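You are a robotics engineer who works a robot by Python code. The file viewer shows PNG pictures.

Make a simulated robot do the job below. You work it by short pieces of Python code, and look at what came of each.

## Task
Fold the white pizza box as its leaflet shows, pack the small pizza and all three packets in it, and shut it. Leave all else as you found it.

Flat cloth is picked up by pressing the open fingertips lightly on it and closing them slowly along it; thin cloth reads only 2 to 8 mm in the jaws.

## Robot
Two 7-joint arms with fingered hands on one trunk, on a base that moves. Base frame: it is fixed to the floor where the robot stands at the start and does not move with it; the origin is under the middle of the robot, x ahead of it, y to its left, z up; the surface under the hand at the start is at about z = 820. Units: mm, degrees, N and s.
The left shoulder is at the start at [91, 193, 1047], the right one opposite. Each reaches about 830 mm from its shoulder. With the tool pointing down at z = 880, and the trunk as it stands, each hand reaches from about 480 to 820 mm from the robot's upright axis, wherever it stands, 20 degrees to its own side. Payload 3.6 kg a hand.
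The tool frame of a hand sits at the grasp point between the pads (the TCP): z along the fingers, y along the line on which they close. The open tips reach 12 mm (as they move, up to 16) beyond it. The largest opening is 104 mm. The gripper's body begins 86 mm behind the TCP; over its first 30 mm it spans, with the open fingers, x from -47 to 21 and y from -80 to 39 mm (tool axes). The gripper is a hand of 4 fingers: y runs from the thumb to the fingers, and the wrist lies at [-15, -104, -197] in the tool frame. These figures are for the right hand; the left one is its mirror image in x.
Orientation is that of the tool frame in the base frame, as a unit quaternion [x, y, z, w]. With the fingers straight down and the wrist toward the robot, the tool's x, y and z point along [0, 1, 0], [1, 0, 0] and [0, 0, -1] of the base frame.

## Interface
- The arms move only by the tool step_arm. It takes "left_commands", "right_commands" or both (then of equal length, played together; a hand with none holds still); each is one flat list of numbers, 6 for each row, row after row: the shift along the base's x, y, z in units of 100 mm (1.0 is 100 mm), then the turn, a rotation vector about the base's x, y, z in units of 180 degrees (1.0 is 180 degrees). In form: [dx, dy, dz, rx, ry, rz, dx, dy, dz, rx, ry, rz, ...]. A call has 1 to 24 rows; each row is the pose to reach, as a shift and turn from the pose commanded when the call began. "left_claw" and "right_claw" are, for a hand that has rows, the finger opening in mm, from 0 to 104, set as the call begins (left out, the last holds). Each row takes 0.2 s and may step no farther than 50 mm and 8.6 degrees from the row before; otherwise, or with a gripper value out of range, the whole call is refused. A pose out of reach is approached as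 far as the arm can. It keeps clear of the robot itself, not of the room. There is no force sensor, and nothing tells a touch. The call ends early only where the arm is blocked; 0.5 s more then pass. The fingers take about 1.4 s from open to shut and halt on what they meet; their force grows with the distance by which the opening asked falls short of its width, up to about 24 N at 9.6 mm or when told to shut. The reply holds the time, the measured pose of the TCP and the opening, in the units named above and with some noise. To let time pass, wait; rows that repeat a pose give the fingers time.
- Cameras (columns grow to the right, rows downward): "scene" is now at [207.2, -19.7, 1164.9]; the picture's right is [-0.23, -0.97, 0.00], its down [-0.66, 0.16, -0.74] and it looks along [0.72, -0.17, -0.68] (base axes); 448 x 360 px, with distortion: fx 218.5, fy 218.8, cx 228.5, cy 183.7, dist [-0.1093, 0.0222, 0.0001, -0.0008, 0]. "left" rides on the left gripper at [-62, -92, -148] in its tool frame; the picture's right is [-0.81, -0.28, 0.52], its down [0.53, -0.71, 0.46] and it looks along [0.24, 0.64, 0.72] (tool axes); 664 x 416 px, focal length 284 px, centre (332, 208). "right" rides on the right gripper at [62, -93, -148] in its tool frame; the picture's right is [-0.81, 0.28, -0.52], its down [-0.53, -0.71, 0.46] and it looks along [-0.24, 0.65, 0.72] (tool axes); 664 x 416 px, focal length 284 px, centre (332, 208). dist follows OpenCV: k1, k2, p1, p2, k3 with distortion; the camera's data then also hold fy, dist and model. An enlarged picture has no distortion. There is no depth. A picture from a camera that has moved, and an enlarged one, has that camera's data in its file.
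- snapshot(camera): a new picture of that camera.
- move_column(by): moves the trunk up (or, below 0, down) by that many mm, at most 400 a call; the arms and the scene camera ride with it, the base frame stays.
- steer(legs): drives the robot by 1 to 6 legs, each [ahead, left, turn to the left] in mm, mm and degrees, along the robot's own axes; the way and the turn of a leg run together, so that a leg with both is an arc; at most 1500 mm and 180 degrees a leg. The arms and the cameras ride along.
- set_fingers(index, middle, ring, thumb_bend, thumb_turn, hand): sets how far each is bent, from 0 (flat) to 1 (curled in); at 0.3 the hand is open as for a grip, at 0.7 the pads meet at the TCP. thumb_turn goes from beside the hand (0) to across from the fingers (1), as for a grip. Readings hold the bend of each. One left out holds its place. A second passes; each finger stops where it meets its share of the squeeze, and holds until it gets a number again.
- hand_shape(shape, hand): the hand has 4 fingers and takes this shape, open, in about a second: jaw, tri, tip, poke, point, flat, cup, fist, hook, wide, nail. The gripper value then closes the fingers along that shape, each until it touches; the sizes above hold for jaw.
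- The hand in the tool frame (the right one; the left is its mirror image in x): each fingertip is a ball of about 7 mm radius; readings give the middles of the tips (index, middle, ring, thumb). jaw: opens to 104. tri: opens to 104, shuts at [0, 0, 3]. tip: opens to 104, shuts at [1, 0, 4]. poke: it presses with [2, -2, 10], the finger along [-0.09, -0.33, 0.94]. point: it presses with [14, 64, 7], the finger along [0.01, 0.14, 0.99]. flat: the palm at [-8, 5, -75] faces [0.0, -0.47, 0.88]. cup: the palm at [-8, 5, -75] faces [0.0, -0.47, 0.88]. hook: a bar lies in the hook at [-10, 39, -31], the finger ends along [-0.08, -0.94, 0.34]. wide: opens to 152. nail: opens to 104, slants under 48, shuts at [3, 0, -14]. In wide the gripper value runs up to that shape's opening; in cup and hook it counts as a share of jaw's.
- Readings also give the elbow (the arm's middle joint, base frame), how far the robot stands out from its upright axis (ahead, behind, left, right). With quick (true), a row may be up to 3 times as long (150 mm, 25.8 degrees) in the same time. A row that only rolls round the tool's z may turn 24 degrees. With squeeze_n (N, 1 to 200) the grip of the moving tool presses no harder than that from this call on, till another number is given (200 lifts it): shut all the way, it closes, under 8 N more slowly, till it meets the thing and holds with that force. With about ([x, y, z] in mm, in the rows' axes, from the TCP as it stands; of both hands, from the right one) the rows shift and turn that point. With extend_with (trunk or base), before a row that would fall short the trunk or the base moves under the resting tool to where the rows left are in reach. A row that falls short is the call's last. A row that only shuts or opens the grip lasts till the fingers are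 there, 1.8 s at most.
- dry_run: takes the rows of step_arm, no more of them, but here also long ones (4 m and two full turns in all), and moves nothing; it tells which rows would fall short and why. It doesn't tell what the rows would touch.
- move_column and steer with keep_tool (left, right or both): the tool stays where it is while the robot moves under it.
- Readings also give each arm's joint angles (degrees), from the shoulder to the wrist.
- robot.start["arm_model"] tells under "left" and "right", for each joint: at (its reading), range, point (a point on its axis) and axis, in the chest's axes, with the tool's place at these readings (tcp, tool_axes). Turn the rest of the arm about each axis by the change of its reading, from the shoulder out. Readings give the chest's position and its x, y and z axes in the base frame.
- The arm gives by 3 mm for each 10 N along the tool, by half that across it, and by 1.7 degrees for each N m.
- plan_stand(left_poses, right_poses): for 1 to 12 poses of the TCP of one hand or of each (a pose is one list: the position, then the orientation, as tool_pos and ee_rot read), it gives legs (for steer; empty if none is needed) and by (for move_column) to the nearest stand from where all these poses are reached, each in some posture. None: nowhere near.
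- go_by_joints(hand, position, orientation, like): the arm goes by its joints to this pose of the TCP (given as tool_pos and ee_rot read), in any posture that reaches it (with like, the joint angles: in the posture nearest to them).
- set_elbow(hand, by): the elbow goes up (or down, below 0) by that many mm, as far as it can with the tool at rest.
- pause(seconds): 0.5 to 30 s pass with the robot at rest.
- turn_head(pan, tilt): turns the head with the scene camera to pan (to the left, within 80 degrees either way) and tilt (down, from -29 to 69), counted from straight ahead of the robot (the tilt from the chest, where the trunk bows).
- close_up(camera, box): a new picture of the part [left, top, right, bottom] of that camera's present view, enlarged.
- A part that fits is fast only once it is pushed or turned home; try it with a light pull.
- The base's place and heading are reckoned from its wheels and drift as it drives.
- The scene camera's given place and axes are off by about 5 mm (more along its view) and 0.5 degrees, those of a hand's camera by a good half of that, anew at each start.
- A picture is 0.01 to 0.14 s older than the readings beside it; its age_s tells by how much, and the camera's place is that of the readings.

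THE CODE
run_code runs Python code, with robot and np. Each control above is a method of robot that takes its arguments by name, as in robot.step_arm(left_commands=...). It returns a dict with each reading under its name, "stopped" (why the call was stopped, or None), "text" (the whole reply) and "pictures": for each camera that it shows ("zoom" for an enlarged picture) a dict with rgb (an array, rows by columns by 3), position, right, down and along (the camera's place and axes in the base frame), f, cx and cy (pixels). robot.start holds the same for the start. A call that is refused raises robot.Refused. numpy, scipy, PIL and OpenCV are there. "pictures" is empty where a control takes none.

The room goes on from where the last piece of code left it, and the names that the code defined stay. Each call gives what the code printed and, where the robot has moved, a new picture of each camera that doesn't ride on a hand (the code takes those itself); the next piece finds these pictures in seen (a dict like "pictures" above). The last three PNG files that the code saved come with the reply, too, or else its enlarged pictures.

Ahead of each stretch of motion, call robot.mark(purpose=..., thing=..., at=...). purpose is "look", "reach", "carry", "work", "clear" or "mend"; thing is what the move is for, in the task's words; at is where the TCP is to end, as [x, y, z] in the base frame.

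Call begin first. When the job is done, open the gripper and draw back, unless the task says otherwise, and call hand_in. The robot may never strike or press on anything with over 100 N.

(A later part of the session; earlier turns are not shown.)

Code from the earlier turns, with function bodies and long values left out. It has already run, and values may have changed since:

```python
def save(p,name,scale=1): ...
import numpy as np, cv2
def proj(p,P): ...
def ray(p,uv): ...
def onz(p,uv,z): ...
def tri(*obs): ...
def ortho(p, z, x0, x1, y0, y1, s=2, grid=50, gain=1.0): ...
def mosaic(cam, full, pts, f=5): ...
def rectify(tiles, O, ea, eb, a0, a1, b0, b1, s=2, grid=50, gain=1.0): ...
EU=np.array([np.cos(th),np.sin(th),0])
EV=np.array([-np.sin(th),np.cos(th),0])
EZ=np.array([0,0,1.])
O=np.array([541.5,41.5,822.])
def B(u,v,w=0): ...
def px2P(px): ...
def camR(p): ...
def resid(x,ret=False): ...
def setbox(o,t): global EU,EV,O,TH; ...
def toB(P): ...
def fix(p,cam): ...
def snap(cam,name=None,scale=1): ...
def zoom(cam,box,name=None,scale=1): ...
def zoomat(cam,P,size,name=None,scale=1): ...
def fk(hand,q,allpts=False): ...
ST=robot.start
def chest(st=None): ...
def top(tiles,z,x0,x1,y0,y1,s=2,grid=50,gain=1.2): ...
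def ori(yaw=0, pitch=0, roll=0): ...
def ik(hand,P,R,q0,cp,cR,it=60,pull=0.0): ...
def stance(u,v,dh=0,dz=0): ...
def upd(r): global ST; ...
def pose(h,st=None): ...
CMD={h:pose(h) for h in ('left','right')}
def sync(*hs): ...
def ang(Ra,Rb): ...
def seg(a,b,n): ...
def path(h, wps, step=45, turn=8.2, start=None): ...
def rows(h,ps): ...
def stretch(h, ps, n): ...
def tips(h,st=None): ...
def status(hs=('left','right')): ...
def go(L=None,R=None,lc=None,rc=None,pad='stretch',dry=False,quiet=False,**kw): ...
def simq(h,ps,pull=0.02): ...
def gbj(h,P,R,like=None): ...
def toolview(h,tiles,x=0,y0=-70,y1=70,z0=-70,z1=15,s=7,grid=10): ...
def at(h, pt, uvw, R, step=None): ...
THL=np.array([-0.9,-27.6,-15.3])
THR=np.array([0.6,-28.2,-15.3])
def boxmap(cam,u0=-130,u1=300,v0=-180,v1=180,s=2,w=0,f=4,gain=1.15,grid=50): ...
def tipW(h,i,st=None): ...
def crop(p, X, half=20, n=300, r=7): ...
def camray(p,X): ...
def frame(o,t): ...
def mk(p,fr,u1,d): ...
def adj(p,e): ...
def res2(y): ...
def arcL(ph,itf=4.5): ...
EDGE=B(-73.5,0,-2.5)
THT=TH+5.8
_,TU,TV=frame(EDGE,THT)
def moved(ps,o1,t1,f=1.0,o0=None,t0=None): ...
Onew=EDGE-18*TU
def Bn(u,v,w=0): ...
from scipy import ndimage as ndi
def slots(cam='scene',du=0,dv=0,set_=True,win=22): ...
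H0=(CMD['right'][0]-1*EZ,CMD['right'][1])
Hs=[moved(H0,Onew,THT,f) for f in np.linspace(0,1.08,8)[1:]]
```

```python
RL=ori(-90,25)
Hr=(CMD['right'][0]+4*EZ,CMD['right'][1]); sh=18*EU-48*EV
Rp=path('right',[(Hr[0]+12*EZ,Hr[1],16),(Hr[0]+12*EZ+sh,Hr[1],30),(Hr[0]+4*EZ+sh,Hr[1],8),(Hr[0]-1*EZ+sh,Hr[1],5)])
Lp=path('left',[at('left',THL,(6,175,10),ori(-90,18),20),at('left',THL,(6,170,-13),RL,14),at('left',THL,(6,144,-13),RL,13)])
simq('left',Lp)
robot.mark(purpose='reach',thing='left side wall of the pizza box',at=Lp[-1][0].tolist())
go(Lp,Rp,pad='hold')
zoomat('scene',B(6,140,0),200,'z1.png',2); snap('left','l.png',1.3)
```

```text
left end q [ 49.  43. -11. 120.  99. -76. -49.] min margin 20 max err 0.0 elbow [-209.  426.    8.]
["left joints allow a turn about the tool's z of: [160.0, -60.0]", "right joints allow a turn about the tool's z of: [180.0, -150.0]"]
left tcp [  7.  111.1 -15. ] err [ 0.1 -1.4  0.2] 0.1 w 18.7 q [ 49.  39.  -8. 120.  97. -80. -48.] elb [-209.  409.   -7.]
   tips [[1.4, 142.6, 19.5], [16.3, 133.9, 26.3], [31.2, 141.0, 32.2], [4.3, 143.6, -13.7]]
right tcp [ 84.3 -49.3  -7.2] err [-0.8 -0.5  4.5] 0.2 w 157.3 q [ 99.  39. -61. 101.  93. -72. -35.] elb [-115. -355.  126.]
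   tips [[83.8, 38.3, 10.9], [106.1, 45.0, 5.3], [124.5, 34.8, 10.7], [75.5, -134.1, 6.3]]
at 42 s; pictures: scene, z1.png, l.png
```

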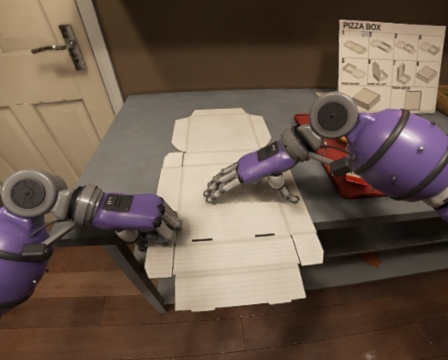

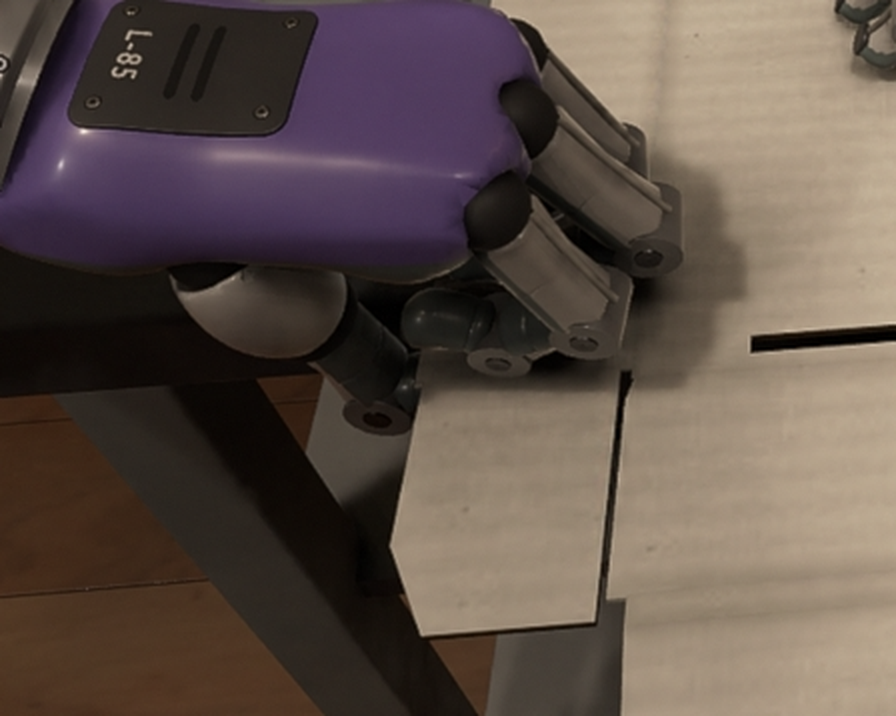

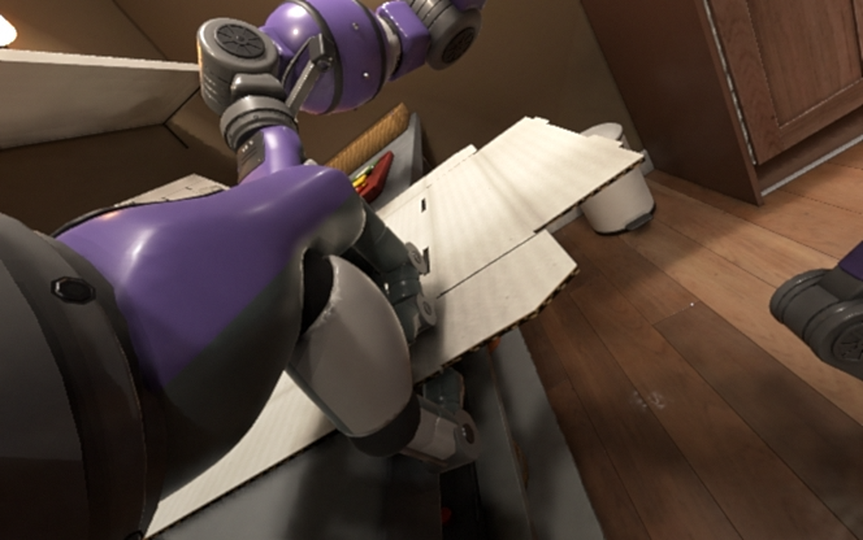

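```python
def wallball(ph,sg,s=38,n=9.5,u=8):
    a=np.radians(ph); return (u,sg*(103.3+s*np.cos(a)+n*np.sin(a)),-1+s*np.sin(a)-n*np.cos(a))
Lp=[at('left',THL,wallball(p,1,u=8+min(1,max(0,(p-35)/40))*8),RL) for p in range(5,116,10)]
robot.mark(purpose='work',thing='left side wall of the pizza box',at=Lp[-1][0].tolist())
go(Lp[:6])
zoomat('scene',B(50,110,20),260,'z1.png',2); snap('left','l.png',1.3)
```

```text
["left joints allow a turn about the tool's z of: [160.0, -60.0]"]
left tcp [ 12.8 103.8  19.7] err [-0.1  2.4 -2.7] 0.1 w 21.3 q [ 55.  39.  -9. 121.  98. -81. -42.] elb [-182.  407.    4.]
   tips [[7.3, 135.3, 54.3], [22.2, 126.5, 61.0], [37.1, 133.7, 66.9], [9.5, 137.8, 18.5]]
at 43 s; pictures: scene, z1.png, l.png
```

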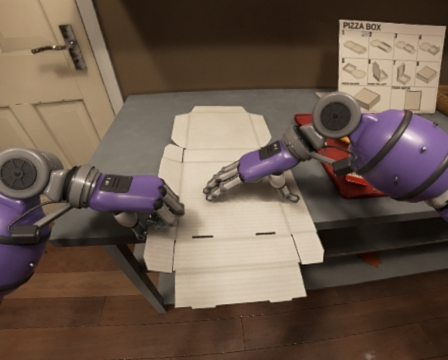

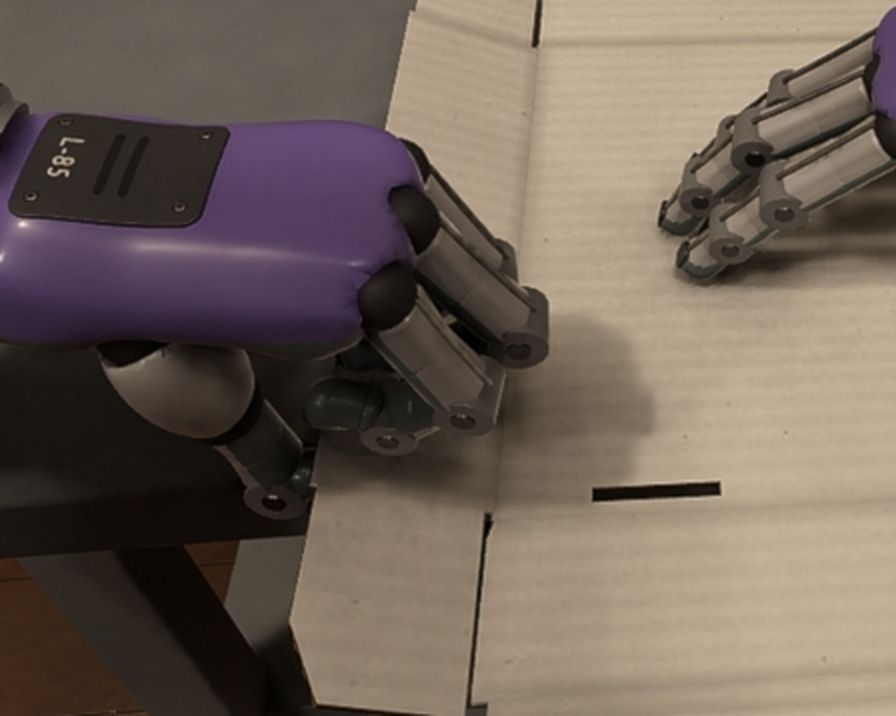

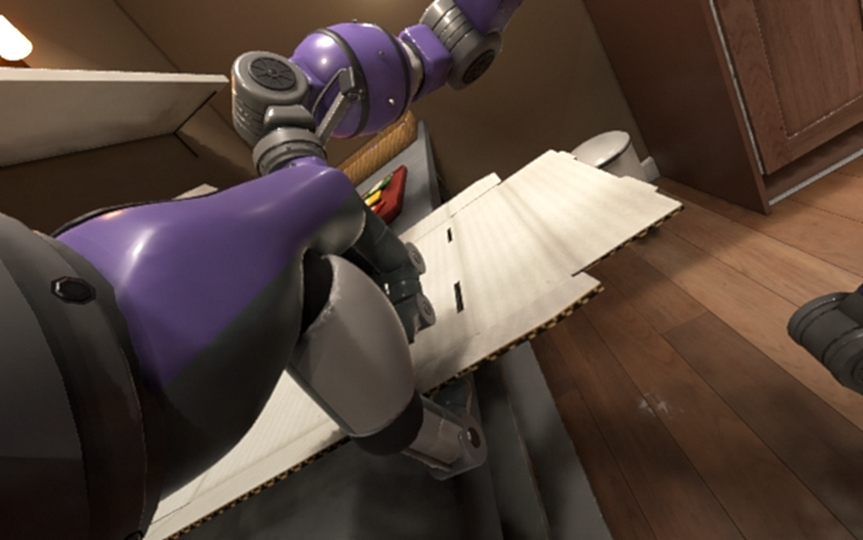

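```python
status()
for cam,n in (('scene','oa'),('left','ob'),('right','oc')): boxmap(cam,f=4).save(n+'.png')
```

```text
left tcp [ 12.8 103.8  19.7] err [-0.1  2.4 -2.7] 0.1 w 21.3 q [ 55.  39.  -9. 121.  98. -81. -42.] elb [-182.  407.    4.]
   tips [[7.3, 135.3, 54.3], [22.2, 126.5, 61.0], [37.1, 133.7, 66.9], [9.5, 137.8, 18.5]]
right tcp [ 86.2 -49.2  -3.6] err [ 1.1 -0.4  8.1] 1.4 w 157.3 q [ 98.  40. -60. 101.  94. -71. -36.] elb [-118. -355.  123.]
   tips [[85.6, 38.0, 16.3], [108.4, 45.1, 14.1], [126.3, 34.5, 16.3], [76.3, -133.5, 8.4]]
at 43 s; pictures: oa.png, ob.png, oc.png
```

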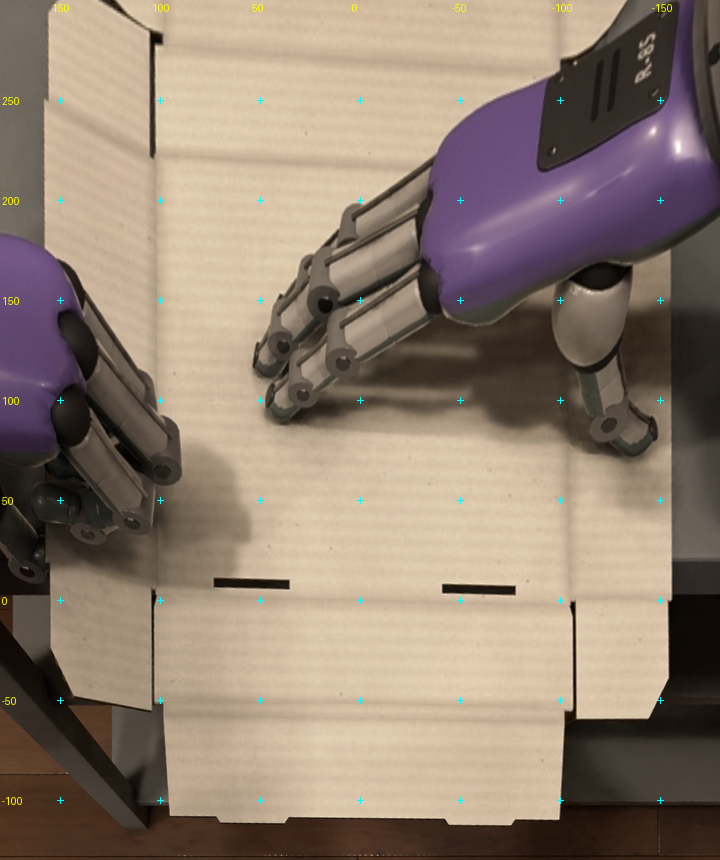

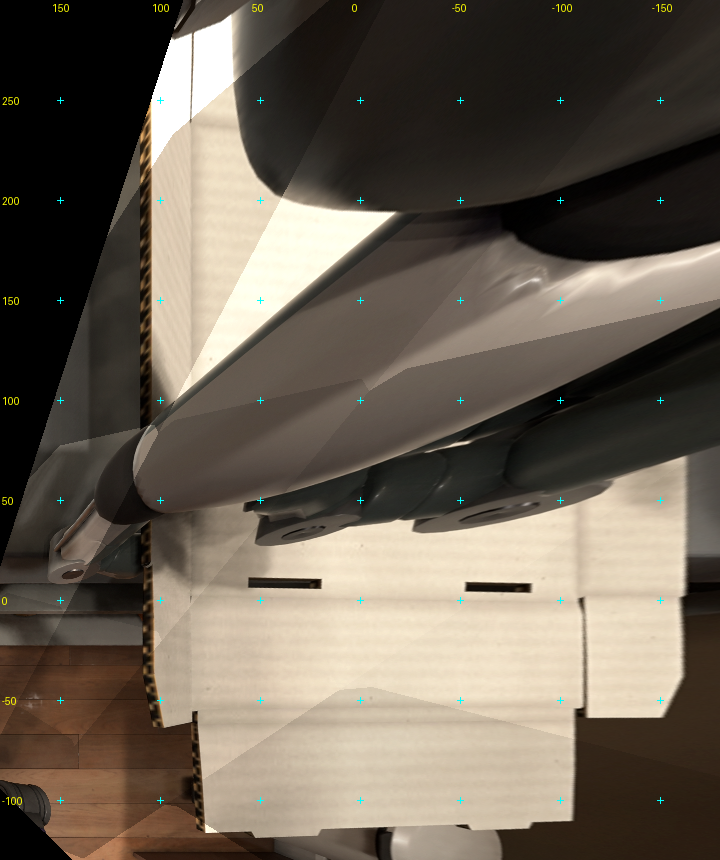

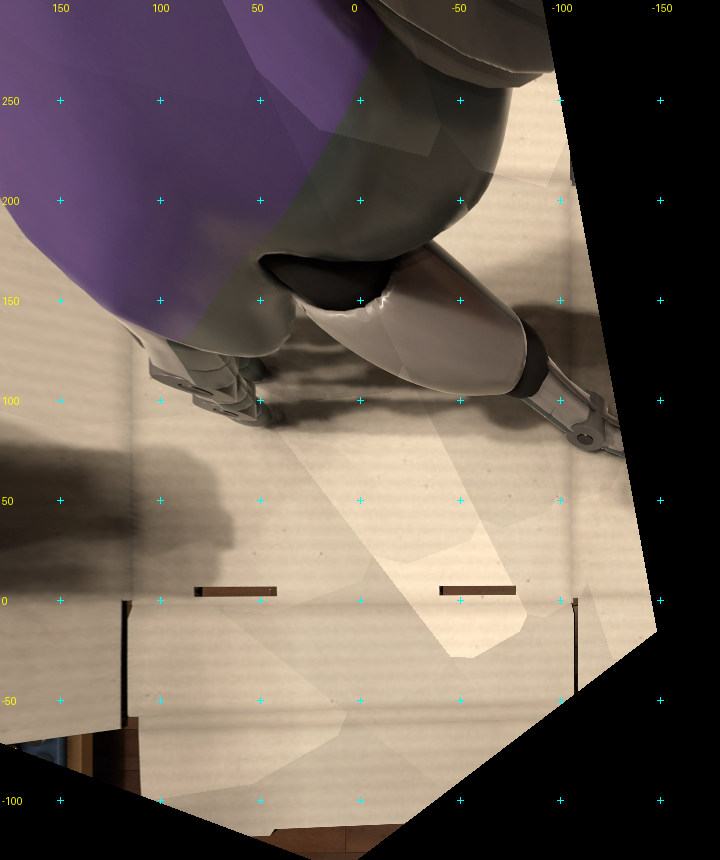

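```python
Lp=[at('left',THL,wallball(p,1,s=41,n=8,u=u),RL) for p,u in ((58,13),(68,16),(78,19),(88,22))]
go(Lp,[(CMD['right'][0]-2*EZ,CMD['right'][1])],pad='hold')
zoomat('scene',B(50,90,20),300,'z1.png',2); snap('left','l.png',1.3)
```

```text
["left joints allow a turn about the tool's z of: [160.0, -60.0]", "right joints allow a turn about the tool's z of: [180.0, -150.0]"]
left tcp [22.8 82.4 38. ] err [-0.1  1.2  0.6] 0.2 w 21.0 q [ 61.  37. -13. 120.  96. -81. -38.] elb [-158.  394.    7.]
   tips [[17.3, 113.9, 72.6], [32.2, 105.1, 79.3], [47.2, 112.3, 85.1], [19.1, 116.3, 36.8]]
right tcp [ 88.7 -49.2  -8.1] err [ 3.6 -0.5  5.6] 0.9 w 157.7 q [ 99.  40. -60. 101.  94. -72. -35.] elb [-116. -357.  124.]
   tips [[88.9, 38.3, 10.4], [109.1, 43.4, 5.2], [129.5, 34.4, 10.4], [78.5, -134.7, 4.9]]
at 45 s; pictures: scene, z1.png, l.png
```

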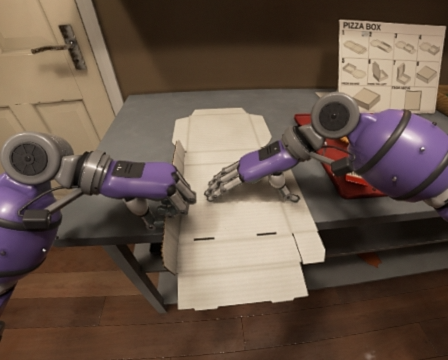

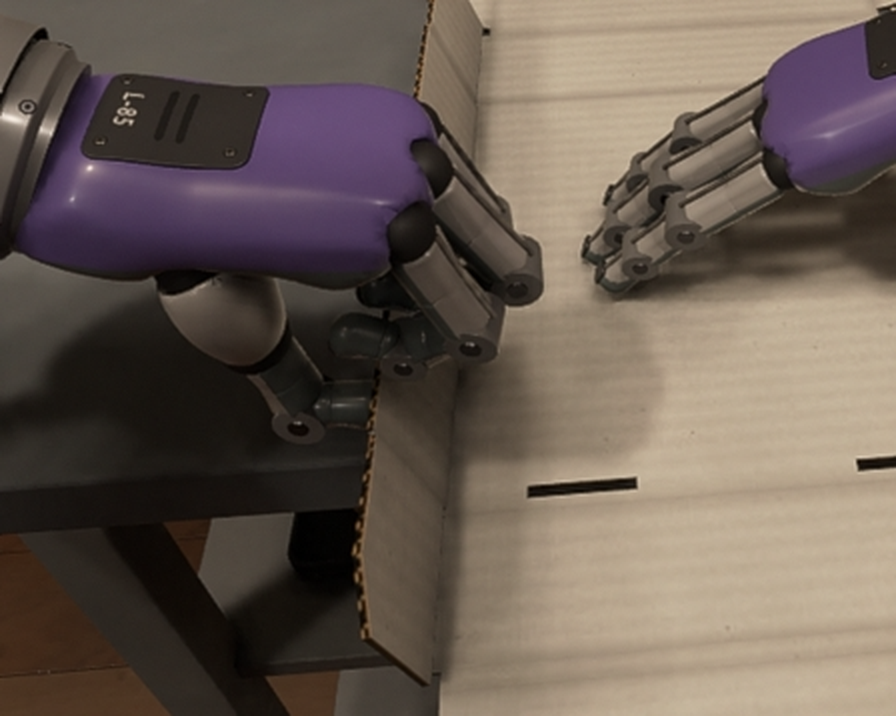

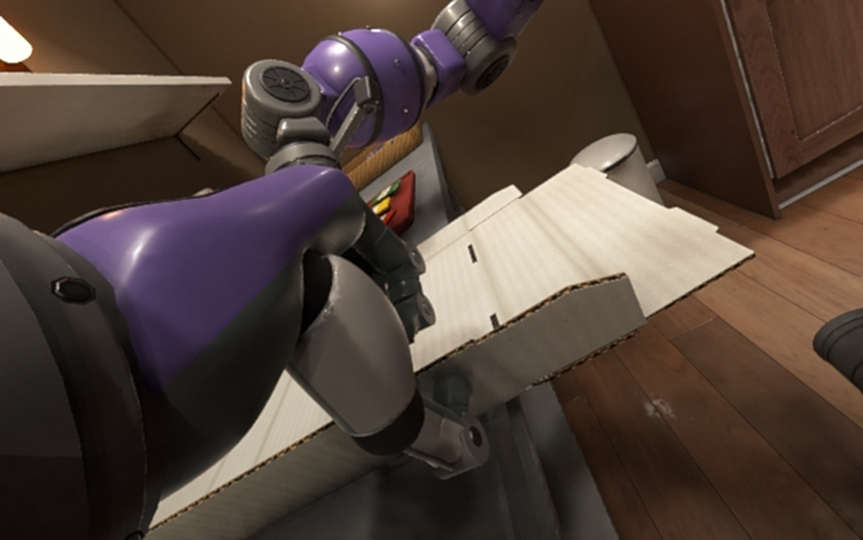

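```python
slots()
Lp=[at('left',THL,wallball(p,1,s=41,n=8,u=22),RL) for p in (98,110,122)]
go(Lp)
zoomat('scene',B(50,90,20),300,'z1.png',2)
def wallang(cam,uv,p,uplane,sg=1):
    o,d=ray(p,uv); t=((B(uplane,0)-o)@EU)/(d@EU); X=toB(o+d*t); return X, np.degrees(np.arctan2(X[2],sg*X[1]-103.3))
def front(cam,u,v0=-170,v1=170,w0=-20,w1=90,s=3,f=4,grid=10,gain=1.3):
    full=snap(cam); pts=[B(u,v,w) for w in np.linspace(w0,w1,5) for v in np.linspace(v0,v1,8)]
    return rectify(mosaic(cam,full,pts,f),O+u*EU,EZ,EV,w0,w1,v0,v1,s,grid,gain)
front('scene',-57.7,40,170,-20,70,6).save('o1.png')
go([at('left',THL,wallball(p,1,s=41,n=10,u=22),RL) for p in (105,88,72)])
front('scene',-57.7,40,170,-20,70,6).save('o2.png')
```

```text
box shift [-1.5 -4.8] turn 0.43 slot gap 113.1 | edge at u 23.0 vs table 0.4
["left joints allow a turn about the tool's z of: [170.0, -70.0]"]
left tcp [23.9 59.2 36.8] err [1.2 2.3 1. ] 0.2 w 19.6 q [ 63.  34. -17. 121.  92. -80. -34.] elb [-145.  385.    5.]
   tips [[18.5, 90.7, 71.4], [33.4, 81.8, 78.1], [48.3, 88.9, 83.9], [22.5, 92.2, 36.7]]
["left joints allow a turn about the tool's z of: [160.0, -60.0]"]
left tcp [23.  94.3 34.1] err [0.4 0.3 1.4] 0.2 w 18.8 q [ 59.  38. -12. 120.  97. -81. -39.] elb [-163.  408.    8.]
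   tips [[17.7, 125.8, 68.7], [32.6, 116.9, 75.4], [47.5, 124.0, 81.2], [20.8, 126.3, 35.2]]
at 46 s; pictures: scene, z1.png, o1.png, o2.png
```

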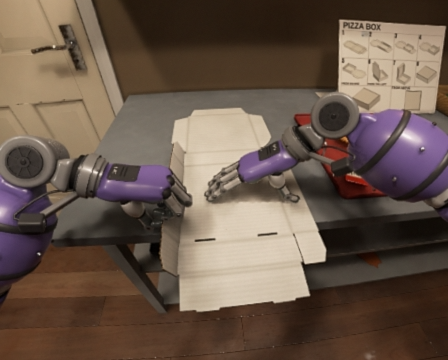

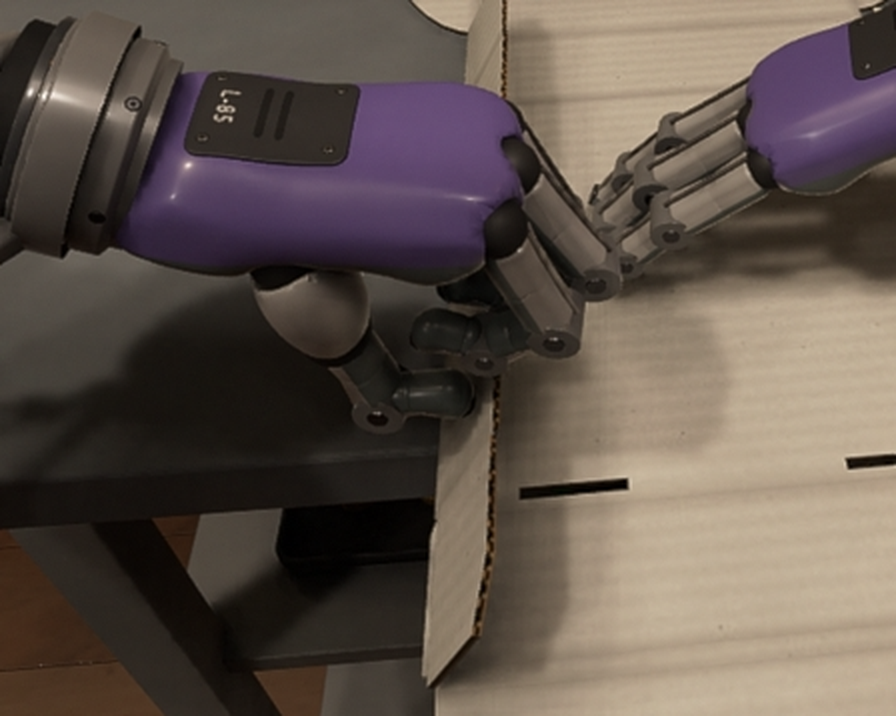

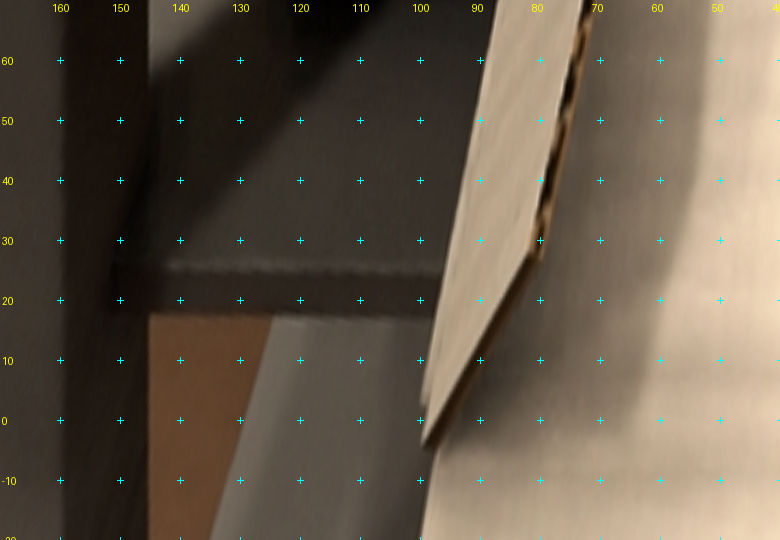

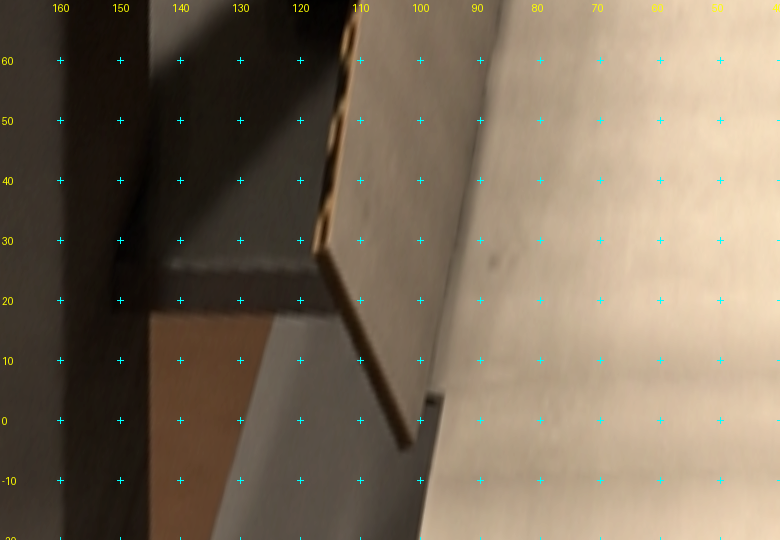

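```python
go([at('left',THL,wallball(p,1,s=41,n=10,u=22),RL) for p in (58,45)])
front('scene',-57.7,40,170,-20,70,6).save('o2.png'); snap('left','l.png',1.3)
```

```text
["left joints allow a turn about the tool's z of: [160.0, -60.0]"]
left tcp [ 22.9 108.2  20.2] err [0.3 0.3 1.5] 0.2 w 18.8 q [ 56.  39. -10. 119.  98. -81. -42.] elb [-175.  415.    5.]
   tips [[17.6, 139.7, 54.8], [32.5, 130.8, 61.5], [47.4, 137.9, 67.3], [20.7, 140.2, 21.3]]
at 47 s; pictures: scene, o2.png, l.png
```

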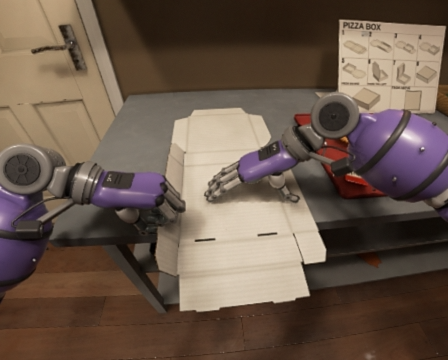

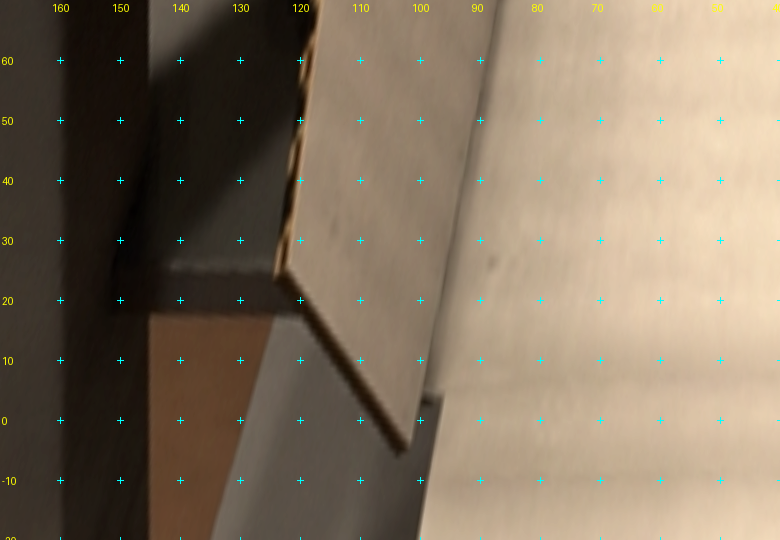

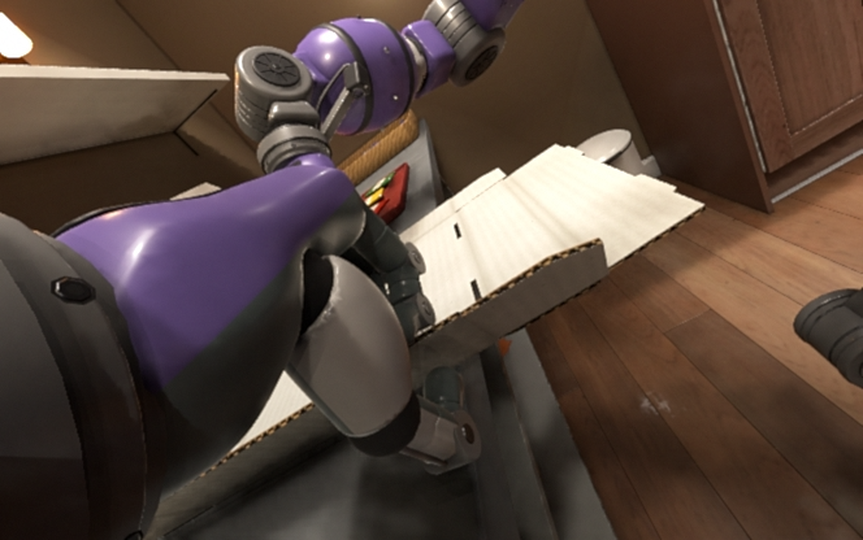

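```python
Hr=(CMD['right'][0]+2*EZ,CMD['right'][1]); sh=4*EU-13*EV
Rp=path('right',[(Hr[0]+9*EZ,Hr[1],12),(Hr[0]+9*EZ+sh,Hr[1],30),(Hr[0]+sh,Hr[1],9)])
Lp=[at('left',THL,wallball(p,1,s=41,n=9.5,u=u),RL) for p,u in ((50,25),(55,28),(58,30),(70,32),(85,34),(100,34),(115,34),(130,34),(145,34),(157,34),(167,34))]
robot.mark(purpose='work',thing='left side wall of the pizza box',at=Lp[-1][0].tolist())
go(Lp,Rp,pad='hold')
front('scene',-57.7,40,170,-20,70,6).save('o1.png'); zoomat('scene',B(50,60,20),300,'z1.png',2)
```

```text
["left joints allow a turn about the tool's z of: [170.0, -100.0]", "right joints allow a turn about the tool's z of: [190.0, -150.0]"]
left tcp [34.2 39.8 24.2] err [-0.4  5.8  9. ] 0.7 w 17.2 q [ 64.  31. -21. 118.  88. -78. -35.] elb [-135.  371.    0.]
   tips [[28.6, 71.1, 58.9], [43.4, 62.2, 65.7], [58.3, 69.3, 71.7], [32.3, 70.9, 27.6]]
right tcp [ 90.5 -58.4  -5.2] err [ 0.2 -0.8  6.5] 0.7 w 157.6 q [ 99.  41. -61. 100.  96. -71. -38.] elb [-123. -361.  128.]
   tips [[90.7, 29.0, 13.6], [110.3, 31.3, 6.5], [131.4, 25.1, 13.5], [81.0, -143.7, 8.6]]
at 50 s; pictures: scene, o1.png, z1.png
```

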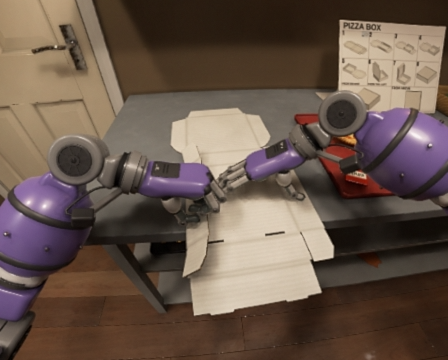

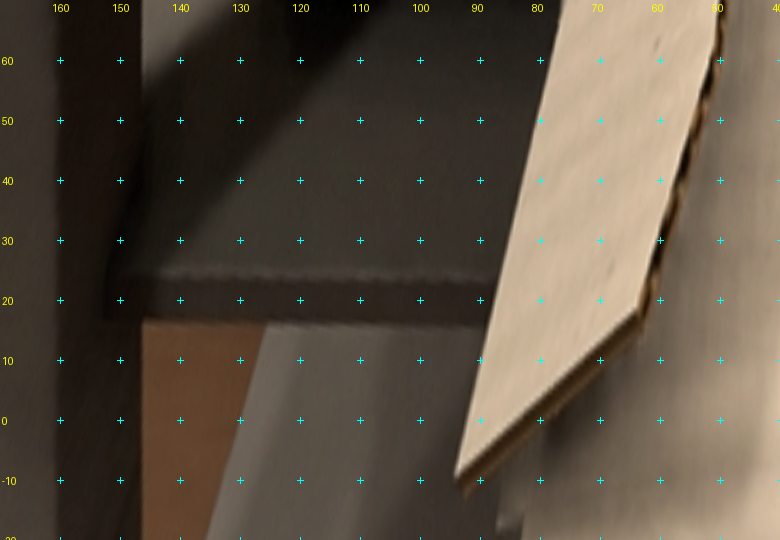

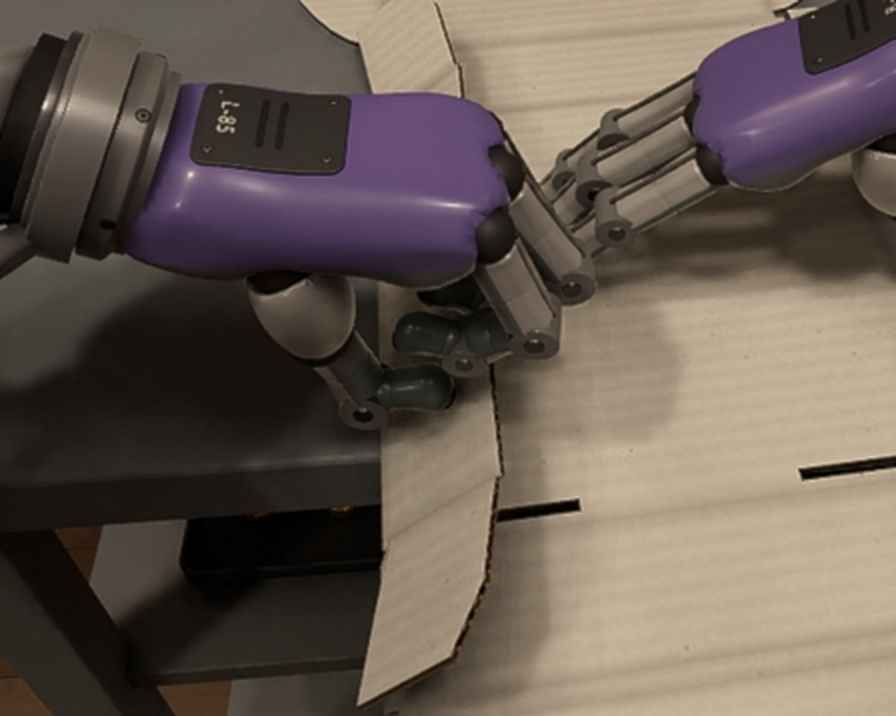

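```python
go([at('left',THL,wallball(p,1,s=41,n=9.5,u=34),RL) for p in (150,130,112,96,82)])
boxmap('scene').save('oa.png')
slots(du=-3,dv=-10)
front('scene',-57.7,40,170,-20,70,6).save('o1.png'); snap('left','l.png',1.3)
```

```text
["left joints allow a turn about the tool's z of: [160.0, -80.0]"]
left tcp [32.6 87.  37.7] err [-2.1  0.1  1.7] 0.1 w 18.7 q [ 62.  37. -14. 118.  96. -81. -39.] elb [-149.  398.    9.]
   tips [[27.3, 118.6, 72.2], [42.1, 109.7, 79.0], [57.1, 116.7, 84.8], [30.3, 119.1, 40.0]]
box shift [ -5.1 -15. ] turn 3.45 slot gap 112.7 | edge at u 28.0 vs table 3.9
at 51 s; pictures: scene, oa.png, o1.png, l.png
```

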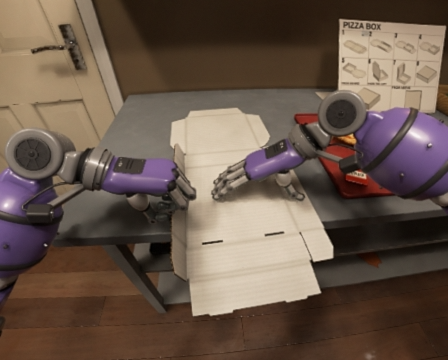

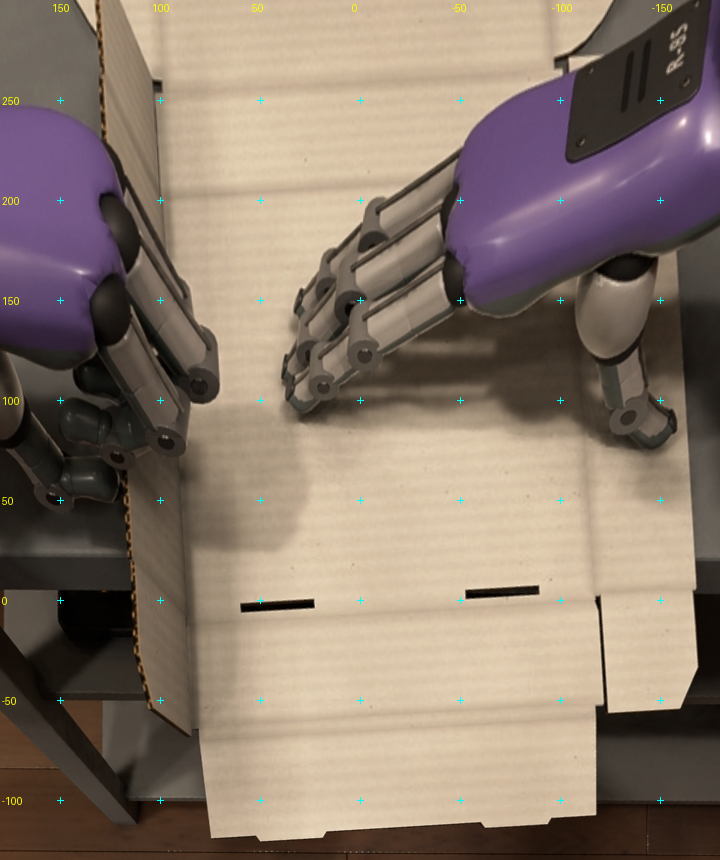

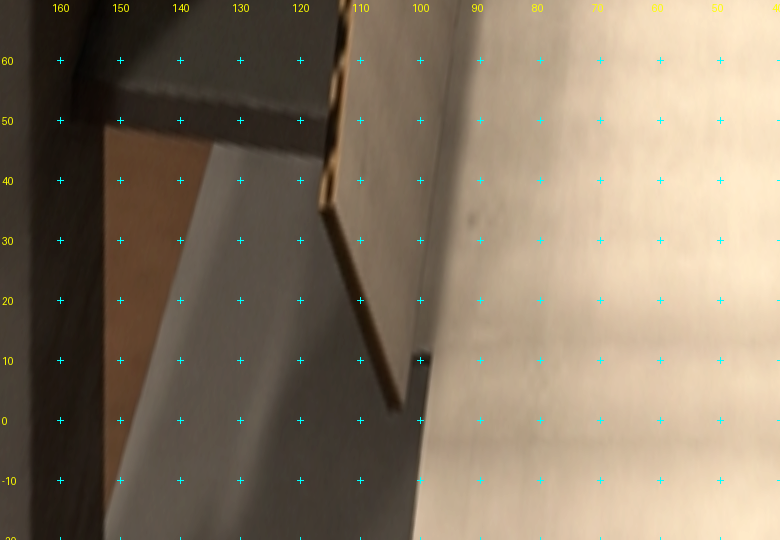

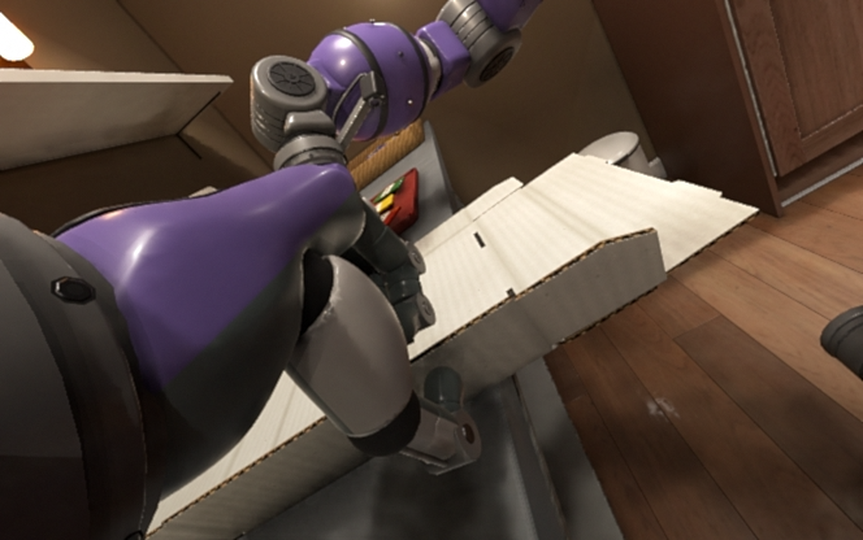

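```python
robot.mark(purpose='reach',thing='right side wall of the pizza box',at=at('right',THR,(3,-175,20),ori(86,30))[0].tolist())
Pl,Rl=CMD['left']; Pr,Rr=CMD['right']
go(path('left',[(Pl+32*EZ+6*EV,Rl,20)]),path('right',[(Pr+45*EZ,Rr,25)]),quiet=True)
upd(robot.hand_shape(shape='nail',hand='right'))
RR=ori(86,30)
Rp=path('right',[at('right',THR,(3,-178,22),RR,35)])
Lp=path('left',[(B(90,45,75),ori(-88,5),35),(B(125,19,30),ori(-85,-3),30)])
simq('left',Lp); simq('right',Rp)
go(Lp,Rp,lc=104,rc=40)
print(ST['left_fingertips'],ST['right_fingertips'])
boxmap('right',u0=-70,u1=70,v0=-230,v1=-90,s=5,w=-2.5,grid=10).save('oa.png'); snap('right','r.png',1.3)
```

```text
["left joints allow a turn about the tool's z of: [160.0, -70.0]", "right joints allow a turn about the tool's z of: [190.0, -140.0]"]
left end q [ 97.  25. -47.  97.  76. -88. -18.] min margin 25 max err 0.0 elbow [ -4. 333. 100.]
right end q [ 73.  65. -39. 104. 134. -71. -74.] min margin 30 max err 0.0 elbow [-272. -407.  120.]
["left joints allow a turn about the tool's z of: [140.0, -190.0]", "right joints allow a turn about the tool's z of: [60.0, -130.0]"]
left tcp [124.4  19.   31.2] err [-0.6 -0.   1.2] 0.5 w 100.1 q [ 94.  22. -42.  97.  72. -92. -19.] elb [ -9. 318.  88.]
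   tips [[129.4, -33.8, 24.7], [133.6, 20.2, 78.4], [148.1, 24.9, 87.0], [119.5, 77.5, 32.2]]
right tcp [   4.1 -146.7   23.7] err [-1.8 -0.6  0.9] 0.5 w 40.7 q [ 73.  66. -39. 104. 135. -70. -75.] elb [-275. -409.  127.]
   tips [[4.6, -130.7, 48.9], [9.5, -173.9, 63.4], [26.6, -181.8, 67.9], [-0.0, -177.8, 22.8]]
[[0.5, 53.3, 3.4], [9.4, -3.2, -47.0], [24.3, -7.2, -55.3], [0.0, -58.7, 2.5]] [[0.6, 26.4, -13.8], [-7.7, -3.3, -47.7], [-25.4, -6.7, -54.8], [1.7, -27.6, -14.9]]
at 55 s; pictures: scene, oa.png, r.png
```

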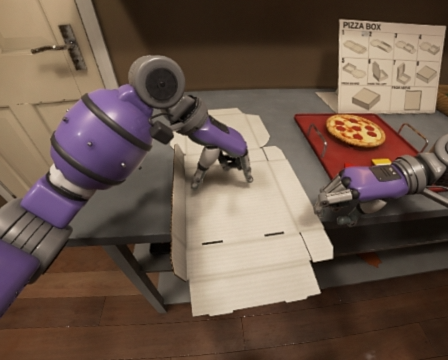

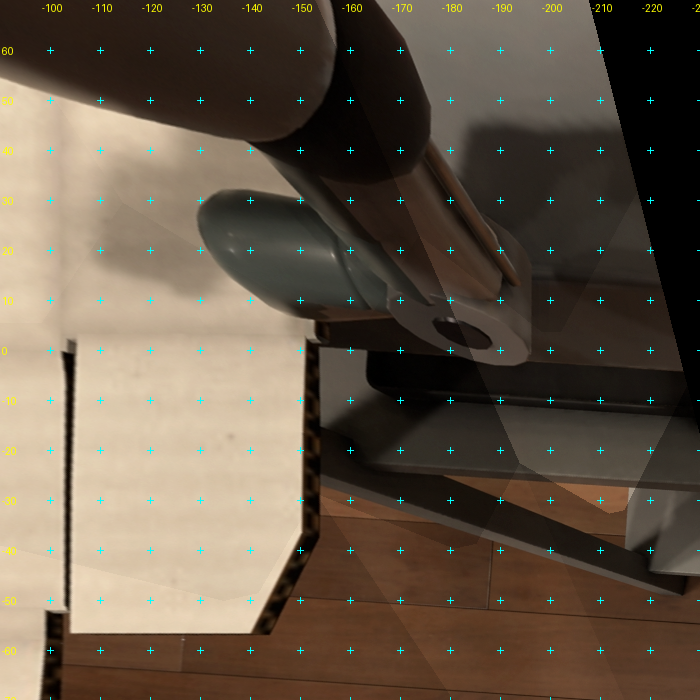

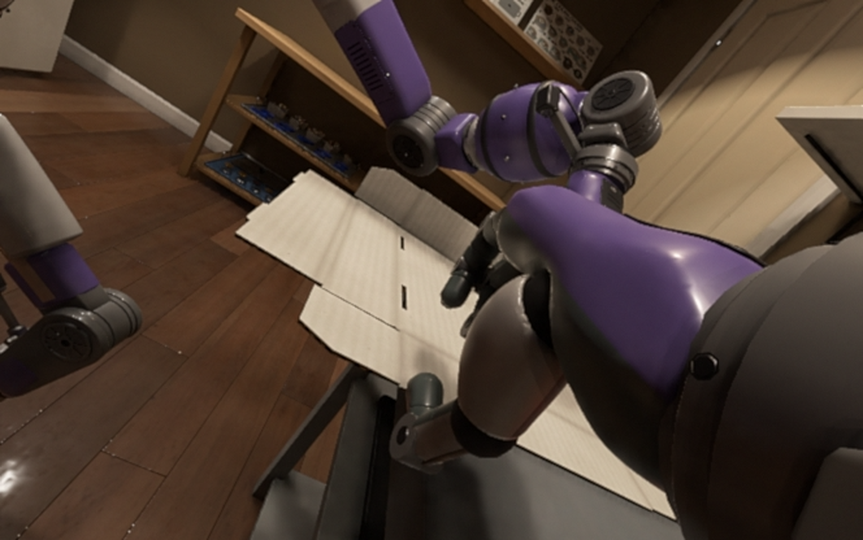

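```python
THR=np.array([0.6,-27.8,-15.1])
Rp=path('right',[at('right',THR,(3,-171,-14),RR,14),at('right',THR,(5,-143,-14),RR,14)])
Lp=path('left',[(B(125,19,17),ori(-85,-3),14),(B(125,19,7),ori(-85,-3),4)])
go(Lp,Rp,pad='hold')
robot.mark(purpose='work',thing='right side wall of the pizza box',at=at('right',THR,wallball(140,-1,s=41,u=45),RR)[0].tolist())
Rp=[at('right',THR,wallball(p,-1,s=s,n=9,u=u),RR) for p,s,u in ((5,39,5),(15,39,5),(27,39,6),(40,39,7),(53,40,10),(66,41,16),(79,41,24))]
go(R=Rp); status(['left'])
zoomat('scene',B(50,-90,20),300,'z1.png',2)
```

```text
["left joints allow a turn about the tool's z of: [140.0, -190.0]", "right joints allow a turn about the tool's z of: [50.0, -130.0]"]
left tcp [125.9  18.9  10.2] err [ 0.9 -0.1  3.2] 0.6 w 102.6 q [ 91.  22. -43.  97.  71. -90. -21.] elb [-16. 321.  75.]
   tips [[131.6, -38.5, 5.5], [135.0, 20.9, 57.4], [149.5, 25.9, 65.9], [120.7, 77.4, 10.2]]
right tcp [   7.7 -110.5  -12.5] err [-0.1  1.   0.7] 0.3 w 40.5 q [ 72.  62. -43. 105. 130. -65. -75.] elb [-265. -395.  103.]
   tips [[8.3, -94.5, 12.7], [15.1, -137.9, 26.0], [30.5, -145.4, 31.7], [3.7, -141.6, -13.3]]
["right joints allow a turn about the tool's z of: [190.0, -140.0]"]
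right tcp [ 25.3 -91.1  36.9] err [-1.5 -2.6 -1.4] 0.4 w 41.3 q [ 80.  58. -44. 106. 128. -65. -66.] elb [-236. -393.  110.]
   tips [[25.9, -75.2, 62.1], [32.7, -118.6, 75.3], [48.1, -126.2, 80.9], [17.7, -123.0, 35.5]]
left tcp [126.8  17.7  15.2] err [ 1.8 -1.3  8.2] 1.5 w 97.5 q [ 91.  22. -42.  97.  71. -89. -21.] elb [-18. 325.  75.]
   tips [[133.2, -39.7, 12.6], [135.6, 20.4, 62.4], [150.0, 25.5, 70.9], [121.5, 76.2, 14.3]]
at 59 s; pictures: scene, z1.png
```

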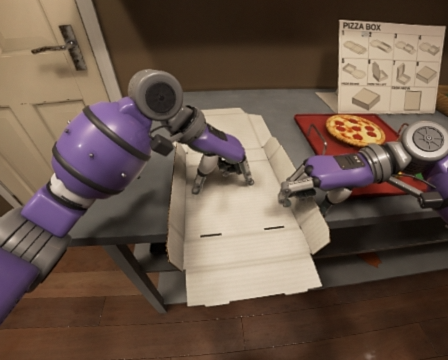

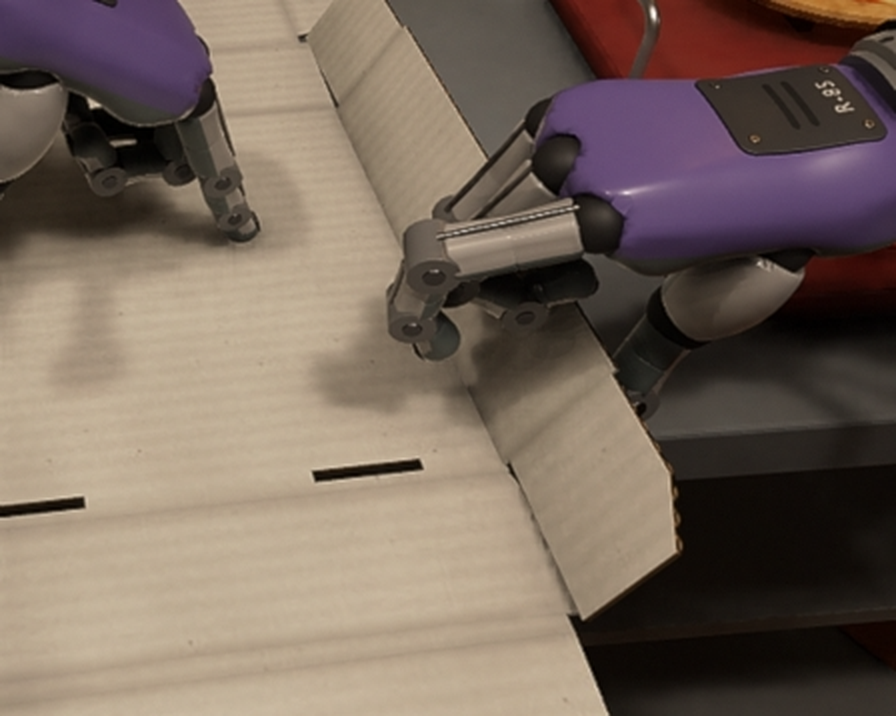

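```python
go(path('left',[(B(125,19,1),ori(-85,-3),3)]),[at('right',THR,wallball(85,-1,s=41,n=9,u=26),RR)])
boxmap('scene').save('oa.png'); slots(set_=False,dv=8)
```

```text
["left joints allow a turn about the tool's z of: [140.0, -190.0]", "right joints allow a turn about the tool's z of: [190.0, -140.0]"]
left tcp [127.7  18.2   7.8] err [ 2.7 -0.8  6.8] 1.3 w 99.1 q [ 90.  22. -42.  97.  70. -88. -22.] elb [-17. 326.  72.]
   tips [[131.2, -42.2, 5.0], [136.6, 20.8, 55.0], [151.1, 25.9, 63.5], [122.6, 77.3, 8.5]]
right tcp [ 28.2 -86.2  38. ] err [-0.6 -1.8 -1.8] 0.1 w 41.3 q [ 81.  57. -44. 106. 128. -66. -65.] elb [-232. -388.  110.]
   tips [[28.6, -70.2, 63.2], [35.7, -113.6, 76.5], [51.2, -121.0, 82.2], [23.4, -117.3, 38.5]]
box shift [ 4.5 10.7] turn -4.02 slot gap 112.7 | edge at u 24.2 vs table -0.1
at 60 s; pictures: scene, oa.png
```

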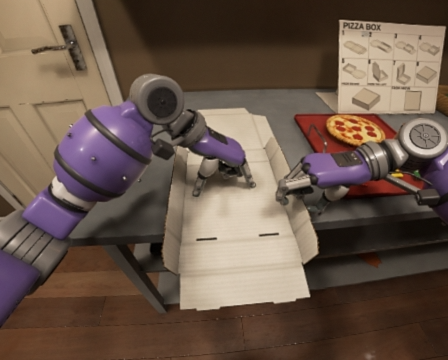

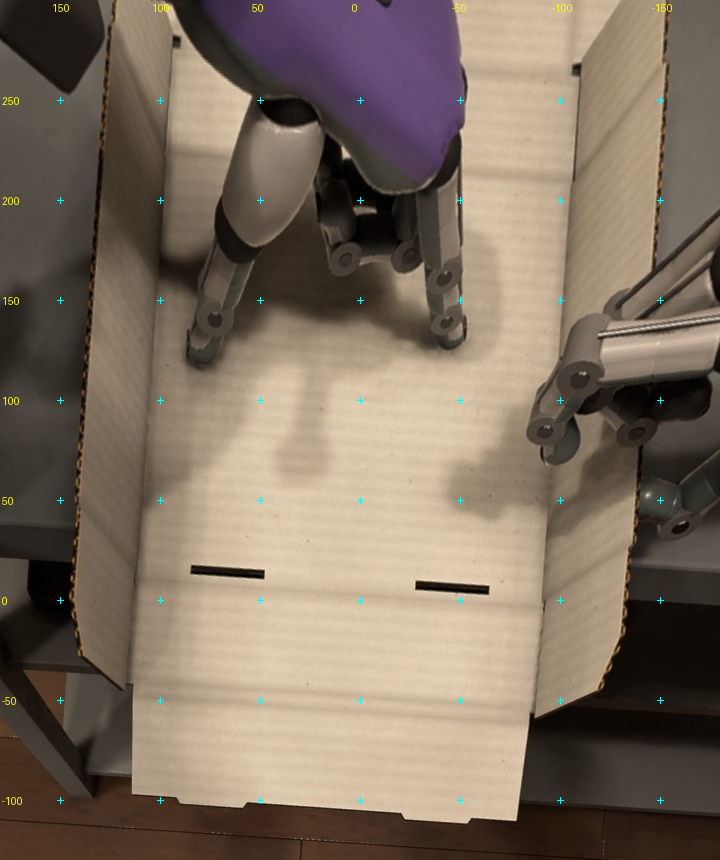

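```python
slots(dv=8)
RR=ori(90,28)
Rp=[at('right',THR,wallball(p,-1,s=s,n=9,u=u),RR) for p,s,u in ((78,41,34),(90,41,40),(103,42,42),(116,43,42),(128,43,42),(139,43,42),(148,43,42))]
go(R=Rp); status(['left'])
front('scene',-57.7,-170,-40,-20,70,6).save('o1.png')
zoomat('scene',B(50,-60,20),300,'z1.png',2)
```

```text
box shift [ 4.5 10.7] turn -4.02 slot gap 112.7 | edge at u 24.2 vs table -0.1
["right joints allow a turn about the tool's z of: [190.0, -150.0]"]
right tcp [ 43.4 -44.3  33.6] err [ 0.8 -4.3  4.5] 0.3 w 41.3 q [ 86.  50. -50. 107. 120. -62. -57.] elb [-178. -392.  101.]
   tips [[42.7, -27.3, 58.2], [52.7, -69.6, 73.1], [68.6, -75.8, 79.1], [37.7, -76.7, 35.2]]
left tcp [120.8  15.4   8.7] err [ 1.2 -1.3  7.7] 1.3 w 99.1 q [ 90.  22. -42.  97.  71. -89. -22.] elb [-43. 312.  72.]
   tips [[130.0, -43.4, 6.1], [129.6, 18.6, 55.9], [143.7, 24.5, 64.4], [111.9, 74.1, 9.4]]
at 62 s; pictures: scene, o1.png, z1.png
```

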